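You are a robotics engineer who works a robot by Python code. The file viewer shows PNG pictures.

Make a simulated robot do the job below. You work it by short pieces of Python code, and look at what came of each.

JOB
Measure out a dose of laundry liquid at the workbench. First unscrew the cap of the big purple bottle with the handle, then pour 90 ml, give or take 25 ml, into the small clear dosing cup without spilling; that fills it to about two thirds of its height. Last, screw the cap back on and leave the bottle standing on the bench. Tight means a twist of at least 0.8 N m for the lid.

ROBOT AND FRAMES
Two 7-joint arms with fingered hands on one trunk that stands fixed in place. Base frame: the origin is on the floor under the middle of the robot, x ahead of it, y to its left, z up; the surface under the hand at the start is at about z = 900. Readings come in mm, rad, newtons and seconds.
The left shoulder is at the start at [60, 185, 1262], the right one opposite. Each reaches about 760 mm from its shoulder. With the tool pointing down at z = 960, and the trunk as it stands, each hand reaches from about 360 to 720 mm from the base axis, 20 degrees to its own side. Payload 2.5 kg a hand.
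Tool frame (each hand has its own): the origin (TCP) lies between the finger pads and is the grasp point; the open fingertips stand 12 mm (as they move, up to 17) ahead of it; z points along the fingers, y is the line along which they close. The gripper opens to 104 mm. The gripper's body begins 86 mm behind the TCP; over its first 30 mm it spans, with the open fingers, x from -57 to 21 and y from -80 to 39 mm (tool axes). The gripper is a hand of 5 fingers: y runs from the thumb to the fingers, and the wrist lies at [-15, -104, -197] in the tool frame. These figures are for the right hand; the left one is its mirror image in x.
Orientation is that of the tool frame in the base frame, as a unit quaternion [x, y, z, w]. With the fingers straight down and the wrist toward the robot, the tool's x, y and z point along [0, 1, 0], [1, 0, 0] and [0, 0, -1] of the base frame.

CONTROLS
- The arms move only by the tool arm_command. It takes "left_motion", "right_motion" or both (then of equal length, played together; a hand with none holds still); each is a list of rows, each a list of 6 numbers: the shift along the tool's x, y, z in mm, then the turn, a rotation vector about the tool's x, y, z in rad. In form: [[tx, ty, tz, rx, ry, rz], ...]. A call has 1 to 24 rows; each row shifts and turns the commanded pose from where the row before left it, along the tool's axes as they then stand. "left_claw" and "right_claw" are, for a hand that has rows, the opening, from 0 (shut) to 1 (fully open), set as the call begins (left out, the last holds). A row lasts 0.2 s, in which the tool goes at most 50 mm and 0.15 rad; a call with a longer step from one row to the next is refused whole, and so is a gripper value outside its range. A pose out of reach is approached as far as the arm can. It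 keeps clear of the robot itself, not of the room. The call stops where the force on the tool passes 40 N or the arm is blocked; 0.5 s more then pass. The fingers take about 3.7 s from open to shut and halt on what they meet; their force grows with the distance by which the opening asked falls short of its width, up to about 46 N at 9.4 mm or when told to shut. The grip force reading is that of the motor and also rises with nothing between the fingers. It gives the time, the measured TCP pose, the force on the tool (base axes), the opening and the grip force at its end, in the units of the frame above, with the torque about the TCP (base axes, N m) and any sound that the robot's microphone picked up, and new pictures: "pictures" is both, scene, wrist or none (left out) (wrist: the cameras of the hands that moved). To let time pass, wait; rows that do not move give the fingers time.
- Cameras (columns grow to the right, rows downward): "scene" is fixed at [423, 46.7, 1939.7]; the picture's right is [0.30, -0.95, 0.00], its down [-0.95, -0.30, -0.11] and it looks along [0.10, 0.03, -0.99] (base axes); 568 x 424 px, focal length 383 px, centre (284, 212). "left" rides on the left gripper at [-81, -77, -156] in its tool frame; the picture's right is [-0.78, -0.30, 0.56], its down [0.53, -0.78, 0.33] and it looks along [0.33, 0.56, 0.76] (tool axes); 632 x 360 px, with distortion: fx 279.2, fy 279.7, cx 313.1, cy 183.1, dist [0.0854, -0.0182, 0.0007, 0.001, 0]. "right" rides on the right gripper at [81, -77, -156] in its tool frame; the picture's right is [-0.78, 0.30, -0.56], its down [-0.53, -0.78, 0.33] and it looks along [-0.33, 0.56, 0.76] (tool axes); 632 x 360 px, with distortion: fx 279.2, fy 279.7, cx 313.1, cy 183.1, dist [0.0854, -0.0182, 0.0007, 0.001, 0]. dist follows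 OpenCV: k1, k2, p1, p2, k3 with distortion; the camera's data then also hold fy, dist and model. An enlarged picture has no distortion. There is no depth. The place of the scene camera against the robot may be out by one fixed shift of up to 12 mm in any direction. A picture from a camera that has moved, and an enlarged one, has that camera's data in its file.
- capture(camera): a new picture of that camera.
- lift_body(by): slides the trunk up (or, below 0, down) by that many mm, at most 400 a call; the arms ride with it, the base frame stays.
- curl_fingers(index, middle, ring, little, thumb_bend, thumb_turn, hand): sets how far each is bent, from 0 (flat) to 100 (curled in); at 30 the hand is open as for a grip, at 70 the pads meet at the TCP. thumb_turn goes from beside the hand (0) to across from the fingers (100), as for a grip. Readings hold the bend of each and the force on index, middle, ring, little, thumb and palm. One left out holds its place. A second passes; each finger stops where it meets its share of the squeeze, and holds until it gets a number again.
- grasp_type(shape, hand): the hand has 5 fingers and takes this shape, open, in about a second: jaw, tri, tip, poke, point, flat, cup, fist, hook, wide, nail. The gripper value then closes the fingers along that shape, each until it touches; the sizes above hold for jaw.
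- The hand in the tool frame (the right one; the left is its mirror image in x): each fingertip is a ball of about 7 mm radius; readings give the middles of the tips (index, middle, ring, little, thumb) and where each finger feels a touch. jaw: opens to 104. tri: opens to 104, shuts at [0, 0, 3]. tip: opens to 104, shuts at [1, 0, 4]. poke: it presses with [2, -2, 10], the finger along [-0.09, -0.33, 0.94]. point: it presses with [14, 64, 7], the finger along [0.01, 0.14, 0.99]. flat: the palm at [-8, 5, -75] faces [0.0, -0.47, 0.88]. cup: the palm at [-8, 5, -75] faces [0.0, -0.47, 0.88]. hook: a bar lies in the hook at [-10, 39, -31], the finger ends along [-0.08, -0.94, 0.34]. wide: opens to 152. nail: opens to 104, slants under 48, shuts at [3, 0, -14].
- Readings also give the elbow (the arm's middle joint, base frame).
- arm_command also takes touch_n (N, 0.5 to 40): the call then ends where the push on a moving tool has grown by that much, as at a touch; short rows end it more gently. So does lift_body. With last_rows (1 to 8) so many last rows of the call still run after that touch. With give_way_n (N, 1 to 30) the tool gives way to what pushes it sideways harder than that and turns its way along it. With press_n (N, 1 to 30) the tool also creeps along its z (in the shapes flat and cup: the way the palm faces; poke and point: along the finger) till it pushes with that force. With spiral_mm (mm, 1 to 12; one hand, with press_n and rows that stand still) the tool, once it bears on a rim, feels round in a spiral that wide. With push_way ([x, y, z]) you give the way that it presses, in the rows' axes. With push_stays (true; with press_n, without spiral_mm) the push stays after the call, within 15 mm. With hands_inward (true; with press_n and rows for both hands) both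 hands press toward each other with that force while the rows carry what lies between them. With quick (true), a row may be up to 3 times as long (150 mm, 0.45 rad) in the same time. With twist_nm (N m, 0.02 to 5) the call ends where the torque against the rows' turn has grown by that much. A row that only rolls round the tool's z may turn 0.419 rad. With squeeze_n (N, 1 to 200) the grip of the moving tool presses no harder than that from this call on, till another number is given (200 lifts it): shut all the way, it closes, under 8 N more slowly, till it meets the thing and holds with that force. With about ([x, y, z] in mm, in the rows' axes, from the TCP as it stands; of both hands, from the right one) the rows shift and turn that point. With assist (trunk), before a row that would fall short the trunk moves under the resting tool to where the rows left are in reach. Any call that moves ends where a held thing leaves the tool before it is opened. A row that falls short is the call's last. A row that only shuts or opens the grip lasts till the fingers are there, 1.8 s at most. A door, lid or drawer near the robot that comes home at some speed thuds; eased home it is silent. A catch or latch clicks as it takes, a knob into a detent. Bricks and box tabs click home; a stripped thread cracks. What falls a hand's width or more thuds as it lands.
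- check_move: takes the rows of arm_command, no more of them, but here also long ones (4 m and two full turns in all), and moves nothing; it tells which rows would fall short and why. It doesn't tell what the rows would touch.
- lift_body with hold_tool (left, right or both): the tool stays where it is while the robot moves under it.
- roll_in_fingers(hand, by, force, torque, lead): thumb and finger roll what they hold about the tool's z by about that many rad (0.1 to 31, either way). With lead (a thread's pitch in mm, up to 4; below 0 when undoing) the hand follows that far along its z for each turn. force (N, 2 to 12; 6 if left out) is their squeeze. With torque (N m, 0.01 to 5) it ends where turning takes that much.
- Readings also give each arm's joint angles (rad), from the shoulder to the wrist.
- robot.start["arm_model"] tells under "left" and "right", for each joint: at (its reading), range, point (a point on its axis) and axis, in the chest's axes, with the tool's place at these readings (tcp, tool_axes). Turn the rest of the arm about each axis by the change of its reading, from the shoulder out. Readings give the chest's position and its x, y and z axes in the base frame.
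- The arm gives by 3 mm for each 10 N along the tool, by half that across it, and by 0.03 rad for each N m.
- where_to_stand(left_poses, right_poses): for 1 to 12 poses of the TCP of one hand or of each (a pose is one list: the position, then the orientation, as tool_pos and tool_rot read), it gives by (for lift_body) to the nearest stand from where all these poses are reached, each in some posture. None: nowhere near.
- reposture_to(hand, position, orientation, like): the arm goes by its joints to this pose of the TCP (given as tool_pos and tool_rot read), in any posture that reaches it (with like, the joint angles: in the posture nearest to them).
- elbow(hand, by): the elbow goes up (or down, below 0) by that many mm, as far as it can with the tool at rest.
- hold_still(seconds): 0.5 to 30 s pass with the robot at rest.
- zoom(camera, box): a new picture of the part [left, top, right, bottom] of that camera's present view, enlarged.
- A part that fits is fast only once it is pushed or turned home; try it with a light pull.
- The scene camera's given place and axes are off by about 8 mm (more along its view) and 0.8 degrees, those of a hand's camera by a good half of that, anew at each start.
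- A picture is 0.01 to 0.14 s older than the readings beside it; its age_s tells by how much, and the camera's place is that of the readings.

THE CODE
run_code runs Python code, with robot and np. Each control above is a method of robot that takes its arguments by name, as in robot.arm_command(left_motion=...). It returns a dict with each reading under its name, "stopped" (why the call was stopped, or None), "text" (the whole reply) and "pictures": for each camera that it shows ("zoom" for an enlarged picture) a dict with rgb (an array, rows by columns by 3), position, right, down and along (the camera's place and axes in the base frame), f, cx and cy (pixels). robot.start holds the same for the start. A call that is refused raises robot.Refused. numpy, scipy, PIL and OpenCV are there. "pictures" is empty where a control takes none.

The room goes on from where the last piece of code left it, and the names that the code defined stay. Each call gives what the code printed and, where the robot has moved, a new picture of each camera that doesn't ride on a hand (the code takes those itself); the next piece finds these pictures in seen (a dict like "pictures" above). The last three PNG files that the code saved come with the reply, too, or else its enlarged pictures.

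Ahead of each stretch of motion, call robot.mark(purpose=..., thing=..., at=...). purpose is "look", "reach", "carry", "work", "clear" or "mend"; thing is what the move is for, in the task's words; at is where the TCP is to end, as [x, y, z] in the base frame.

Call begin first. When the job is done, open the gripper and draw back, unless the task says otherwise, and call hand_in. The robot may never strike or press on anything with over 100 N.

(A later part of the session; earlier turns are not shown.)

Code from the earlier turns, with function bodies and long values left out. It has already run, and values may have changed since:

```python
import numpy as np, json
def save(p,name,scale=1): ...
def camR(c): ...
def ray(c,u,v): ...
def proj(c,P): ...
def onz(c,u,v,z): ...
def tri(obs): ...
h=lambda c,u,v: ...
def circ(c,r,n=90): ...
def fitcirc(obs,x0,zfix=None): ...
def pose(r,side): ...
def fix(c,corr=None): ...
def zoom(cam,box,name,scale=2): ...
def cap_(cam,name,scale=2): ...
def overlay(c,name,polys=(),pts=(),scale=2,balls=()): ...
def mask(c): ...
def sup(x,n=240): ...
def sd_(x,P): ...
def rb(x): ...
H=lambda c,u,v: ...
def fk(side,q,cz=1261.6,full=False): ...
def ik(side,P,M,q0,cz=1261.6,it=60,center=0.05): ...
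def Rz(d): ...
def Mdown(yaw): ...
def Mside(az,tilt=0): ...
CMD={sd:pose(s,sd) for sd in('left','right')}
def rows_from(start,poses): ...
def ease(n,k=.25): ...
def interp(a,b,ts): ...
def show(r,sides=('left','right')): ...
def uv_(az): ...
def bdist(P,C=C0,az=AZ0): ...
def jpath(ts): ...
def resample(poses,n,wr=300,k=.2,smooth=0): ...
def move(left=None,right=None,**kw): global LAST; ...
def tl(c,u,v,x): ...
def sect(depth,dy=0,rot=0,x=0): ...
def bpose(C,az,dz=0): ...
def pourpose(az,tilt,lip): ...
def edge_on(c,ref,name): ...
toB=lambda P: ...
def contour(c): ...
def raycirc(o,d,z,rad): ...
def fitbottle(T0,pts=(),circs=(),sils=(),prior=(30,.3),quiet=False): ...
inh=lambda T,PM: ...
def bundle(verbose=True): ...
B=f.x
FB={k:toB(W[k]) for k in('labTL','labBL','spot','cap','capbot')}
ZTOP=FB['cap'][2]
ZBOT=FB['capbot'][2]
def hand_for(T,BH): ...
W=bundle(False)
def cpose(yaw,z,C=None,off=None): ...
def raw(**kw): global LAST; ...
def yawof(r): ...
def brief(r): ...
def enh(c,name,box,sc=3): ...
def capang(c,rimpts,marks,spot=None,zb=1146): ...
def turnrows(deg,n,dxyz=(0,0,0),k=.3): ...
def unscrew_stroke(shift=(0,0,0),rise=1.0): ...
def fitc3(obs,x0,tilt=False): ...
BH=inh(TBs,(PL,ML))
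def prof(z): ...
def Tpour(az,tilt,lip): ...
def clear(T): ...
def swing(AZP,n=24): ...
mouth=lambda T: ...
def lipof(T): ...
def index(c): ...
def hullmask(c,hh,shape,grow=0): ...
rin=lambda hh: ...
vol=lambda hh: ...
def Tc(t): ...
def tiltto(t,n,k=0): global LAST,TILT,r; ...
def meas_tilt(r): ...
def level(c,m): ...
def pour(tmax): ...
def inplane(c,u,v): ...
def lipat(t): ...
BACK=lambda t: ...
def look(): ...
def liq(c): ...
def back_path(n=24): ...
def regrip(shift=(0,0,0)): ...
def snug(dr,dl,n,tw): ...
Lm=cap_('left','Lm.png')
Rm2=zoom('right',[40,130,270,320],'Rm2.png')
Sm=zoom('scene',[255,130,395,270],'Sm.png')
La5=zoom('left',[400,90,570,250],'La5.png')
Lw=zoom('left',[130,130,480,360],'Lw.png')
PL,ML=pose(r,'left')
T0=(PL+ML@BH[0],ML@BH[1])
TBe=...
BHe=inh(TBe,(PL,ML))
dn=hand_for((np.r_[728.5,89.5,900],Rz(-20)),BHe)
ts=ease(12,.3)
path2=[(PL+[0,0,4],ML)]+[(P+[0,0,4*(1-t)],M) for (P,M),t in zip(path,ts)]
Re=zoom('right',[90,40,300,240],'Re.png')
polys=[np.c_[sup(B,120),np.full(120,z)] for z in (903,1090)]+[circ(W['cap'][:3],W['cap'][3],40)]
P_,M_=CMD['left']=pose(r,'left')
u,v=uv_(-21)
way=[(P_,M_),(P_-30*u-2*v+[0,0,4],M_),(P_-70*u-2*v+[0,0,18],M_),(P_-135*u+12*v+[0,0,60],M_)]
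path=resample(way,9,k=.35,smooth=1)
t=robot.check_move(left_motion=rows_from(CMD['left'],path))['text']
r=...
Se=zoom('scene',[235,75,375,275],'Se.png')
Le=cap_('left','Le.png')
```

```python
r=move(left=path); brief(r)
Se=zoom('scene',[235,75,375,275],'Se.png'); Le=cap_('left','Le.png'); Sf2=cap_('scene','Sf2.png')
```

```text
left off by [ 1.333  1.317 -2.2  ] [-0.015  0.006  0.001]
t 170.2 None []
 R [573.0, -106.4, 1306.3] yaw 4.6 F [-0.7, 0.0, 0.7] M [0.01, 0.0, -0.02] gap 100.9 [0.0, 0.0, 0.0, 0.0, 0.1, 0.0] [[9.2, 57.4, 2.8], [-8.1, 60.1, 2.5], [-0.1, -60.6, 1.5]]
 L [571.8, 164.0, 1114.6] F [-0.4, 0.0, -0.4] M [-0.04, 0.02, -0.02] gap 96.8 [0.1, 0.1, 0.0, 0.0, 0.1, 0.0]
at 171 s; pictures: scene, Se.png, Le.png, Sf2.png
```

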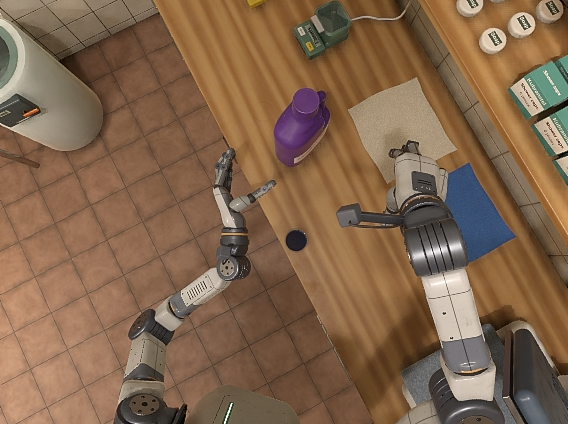

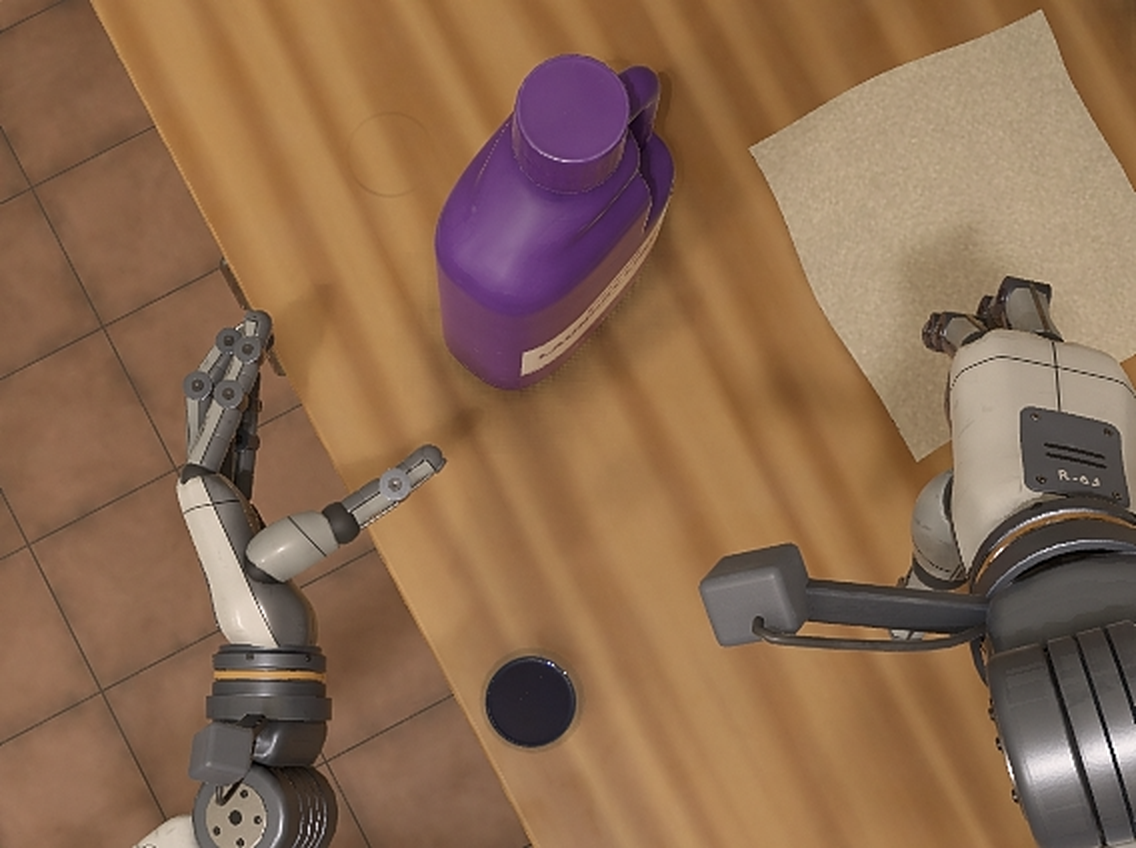

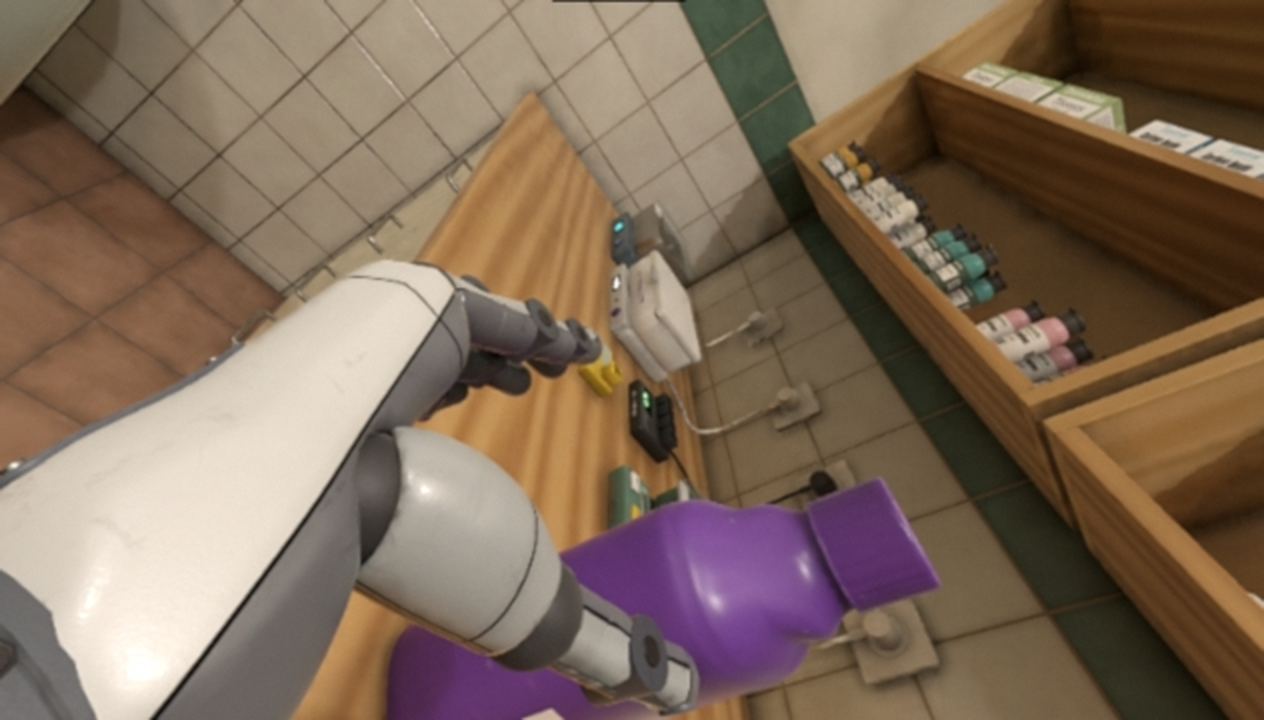

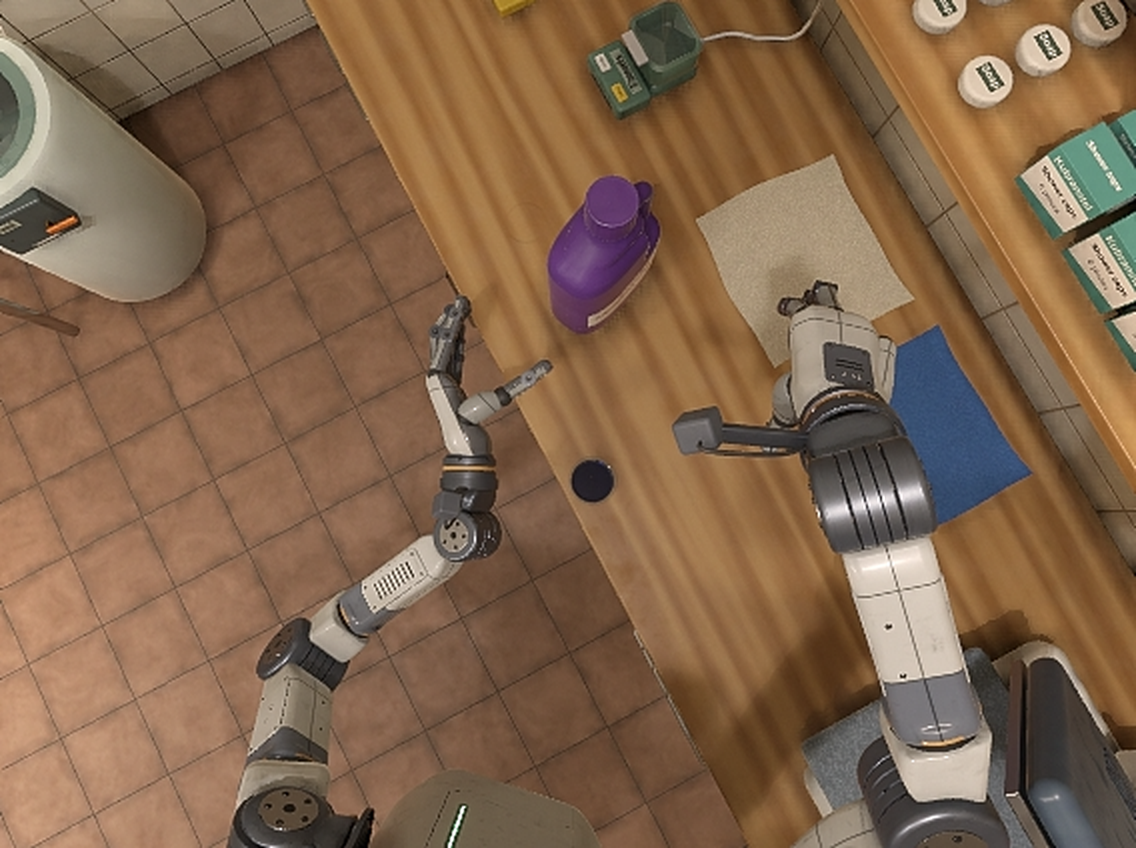

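Request:
hand_in()

```text
Handed in.
```

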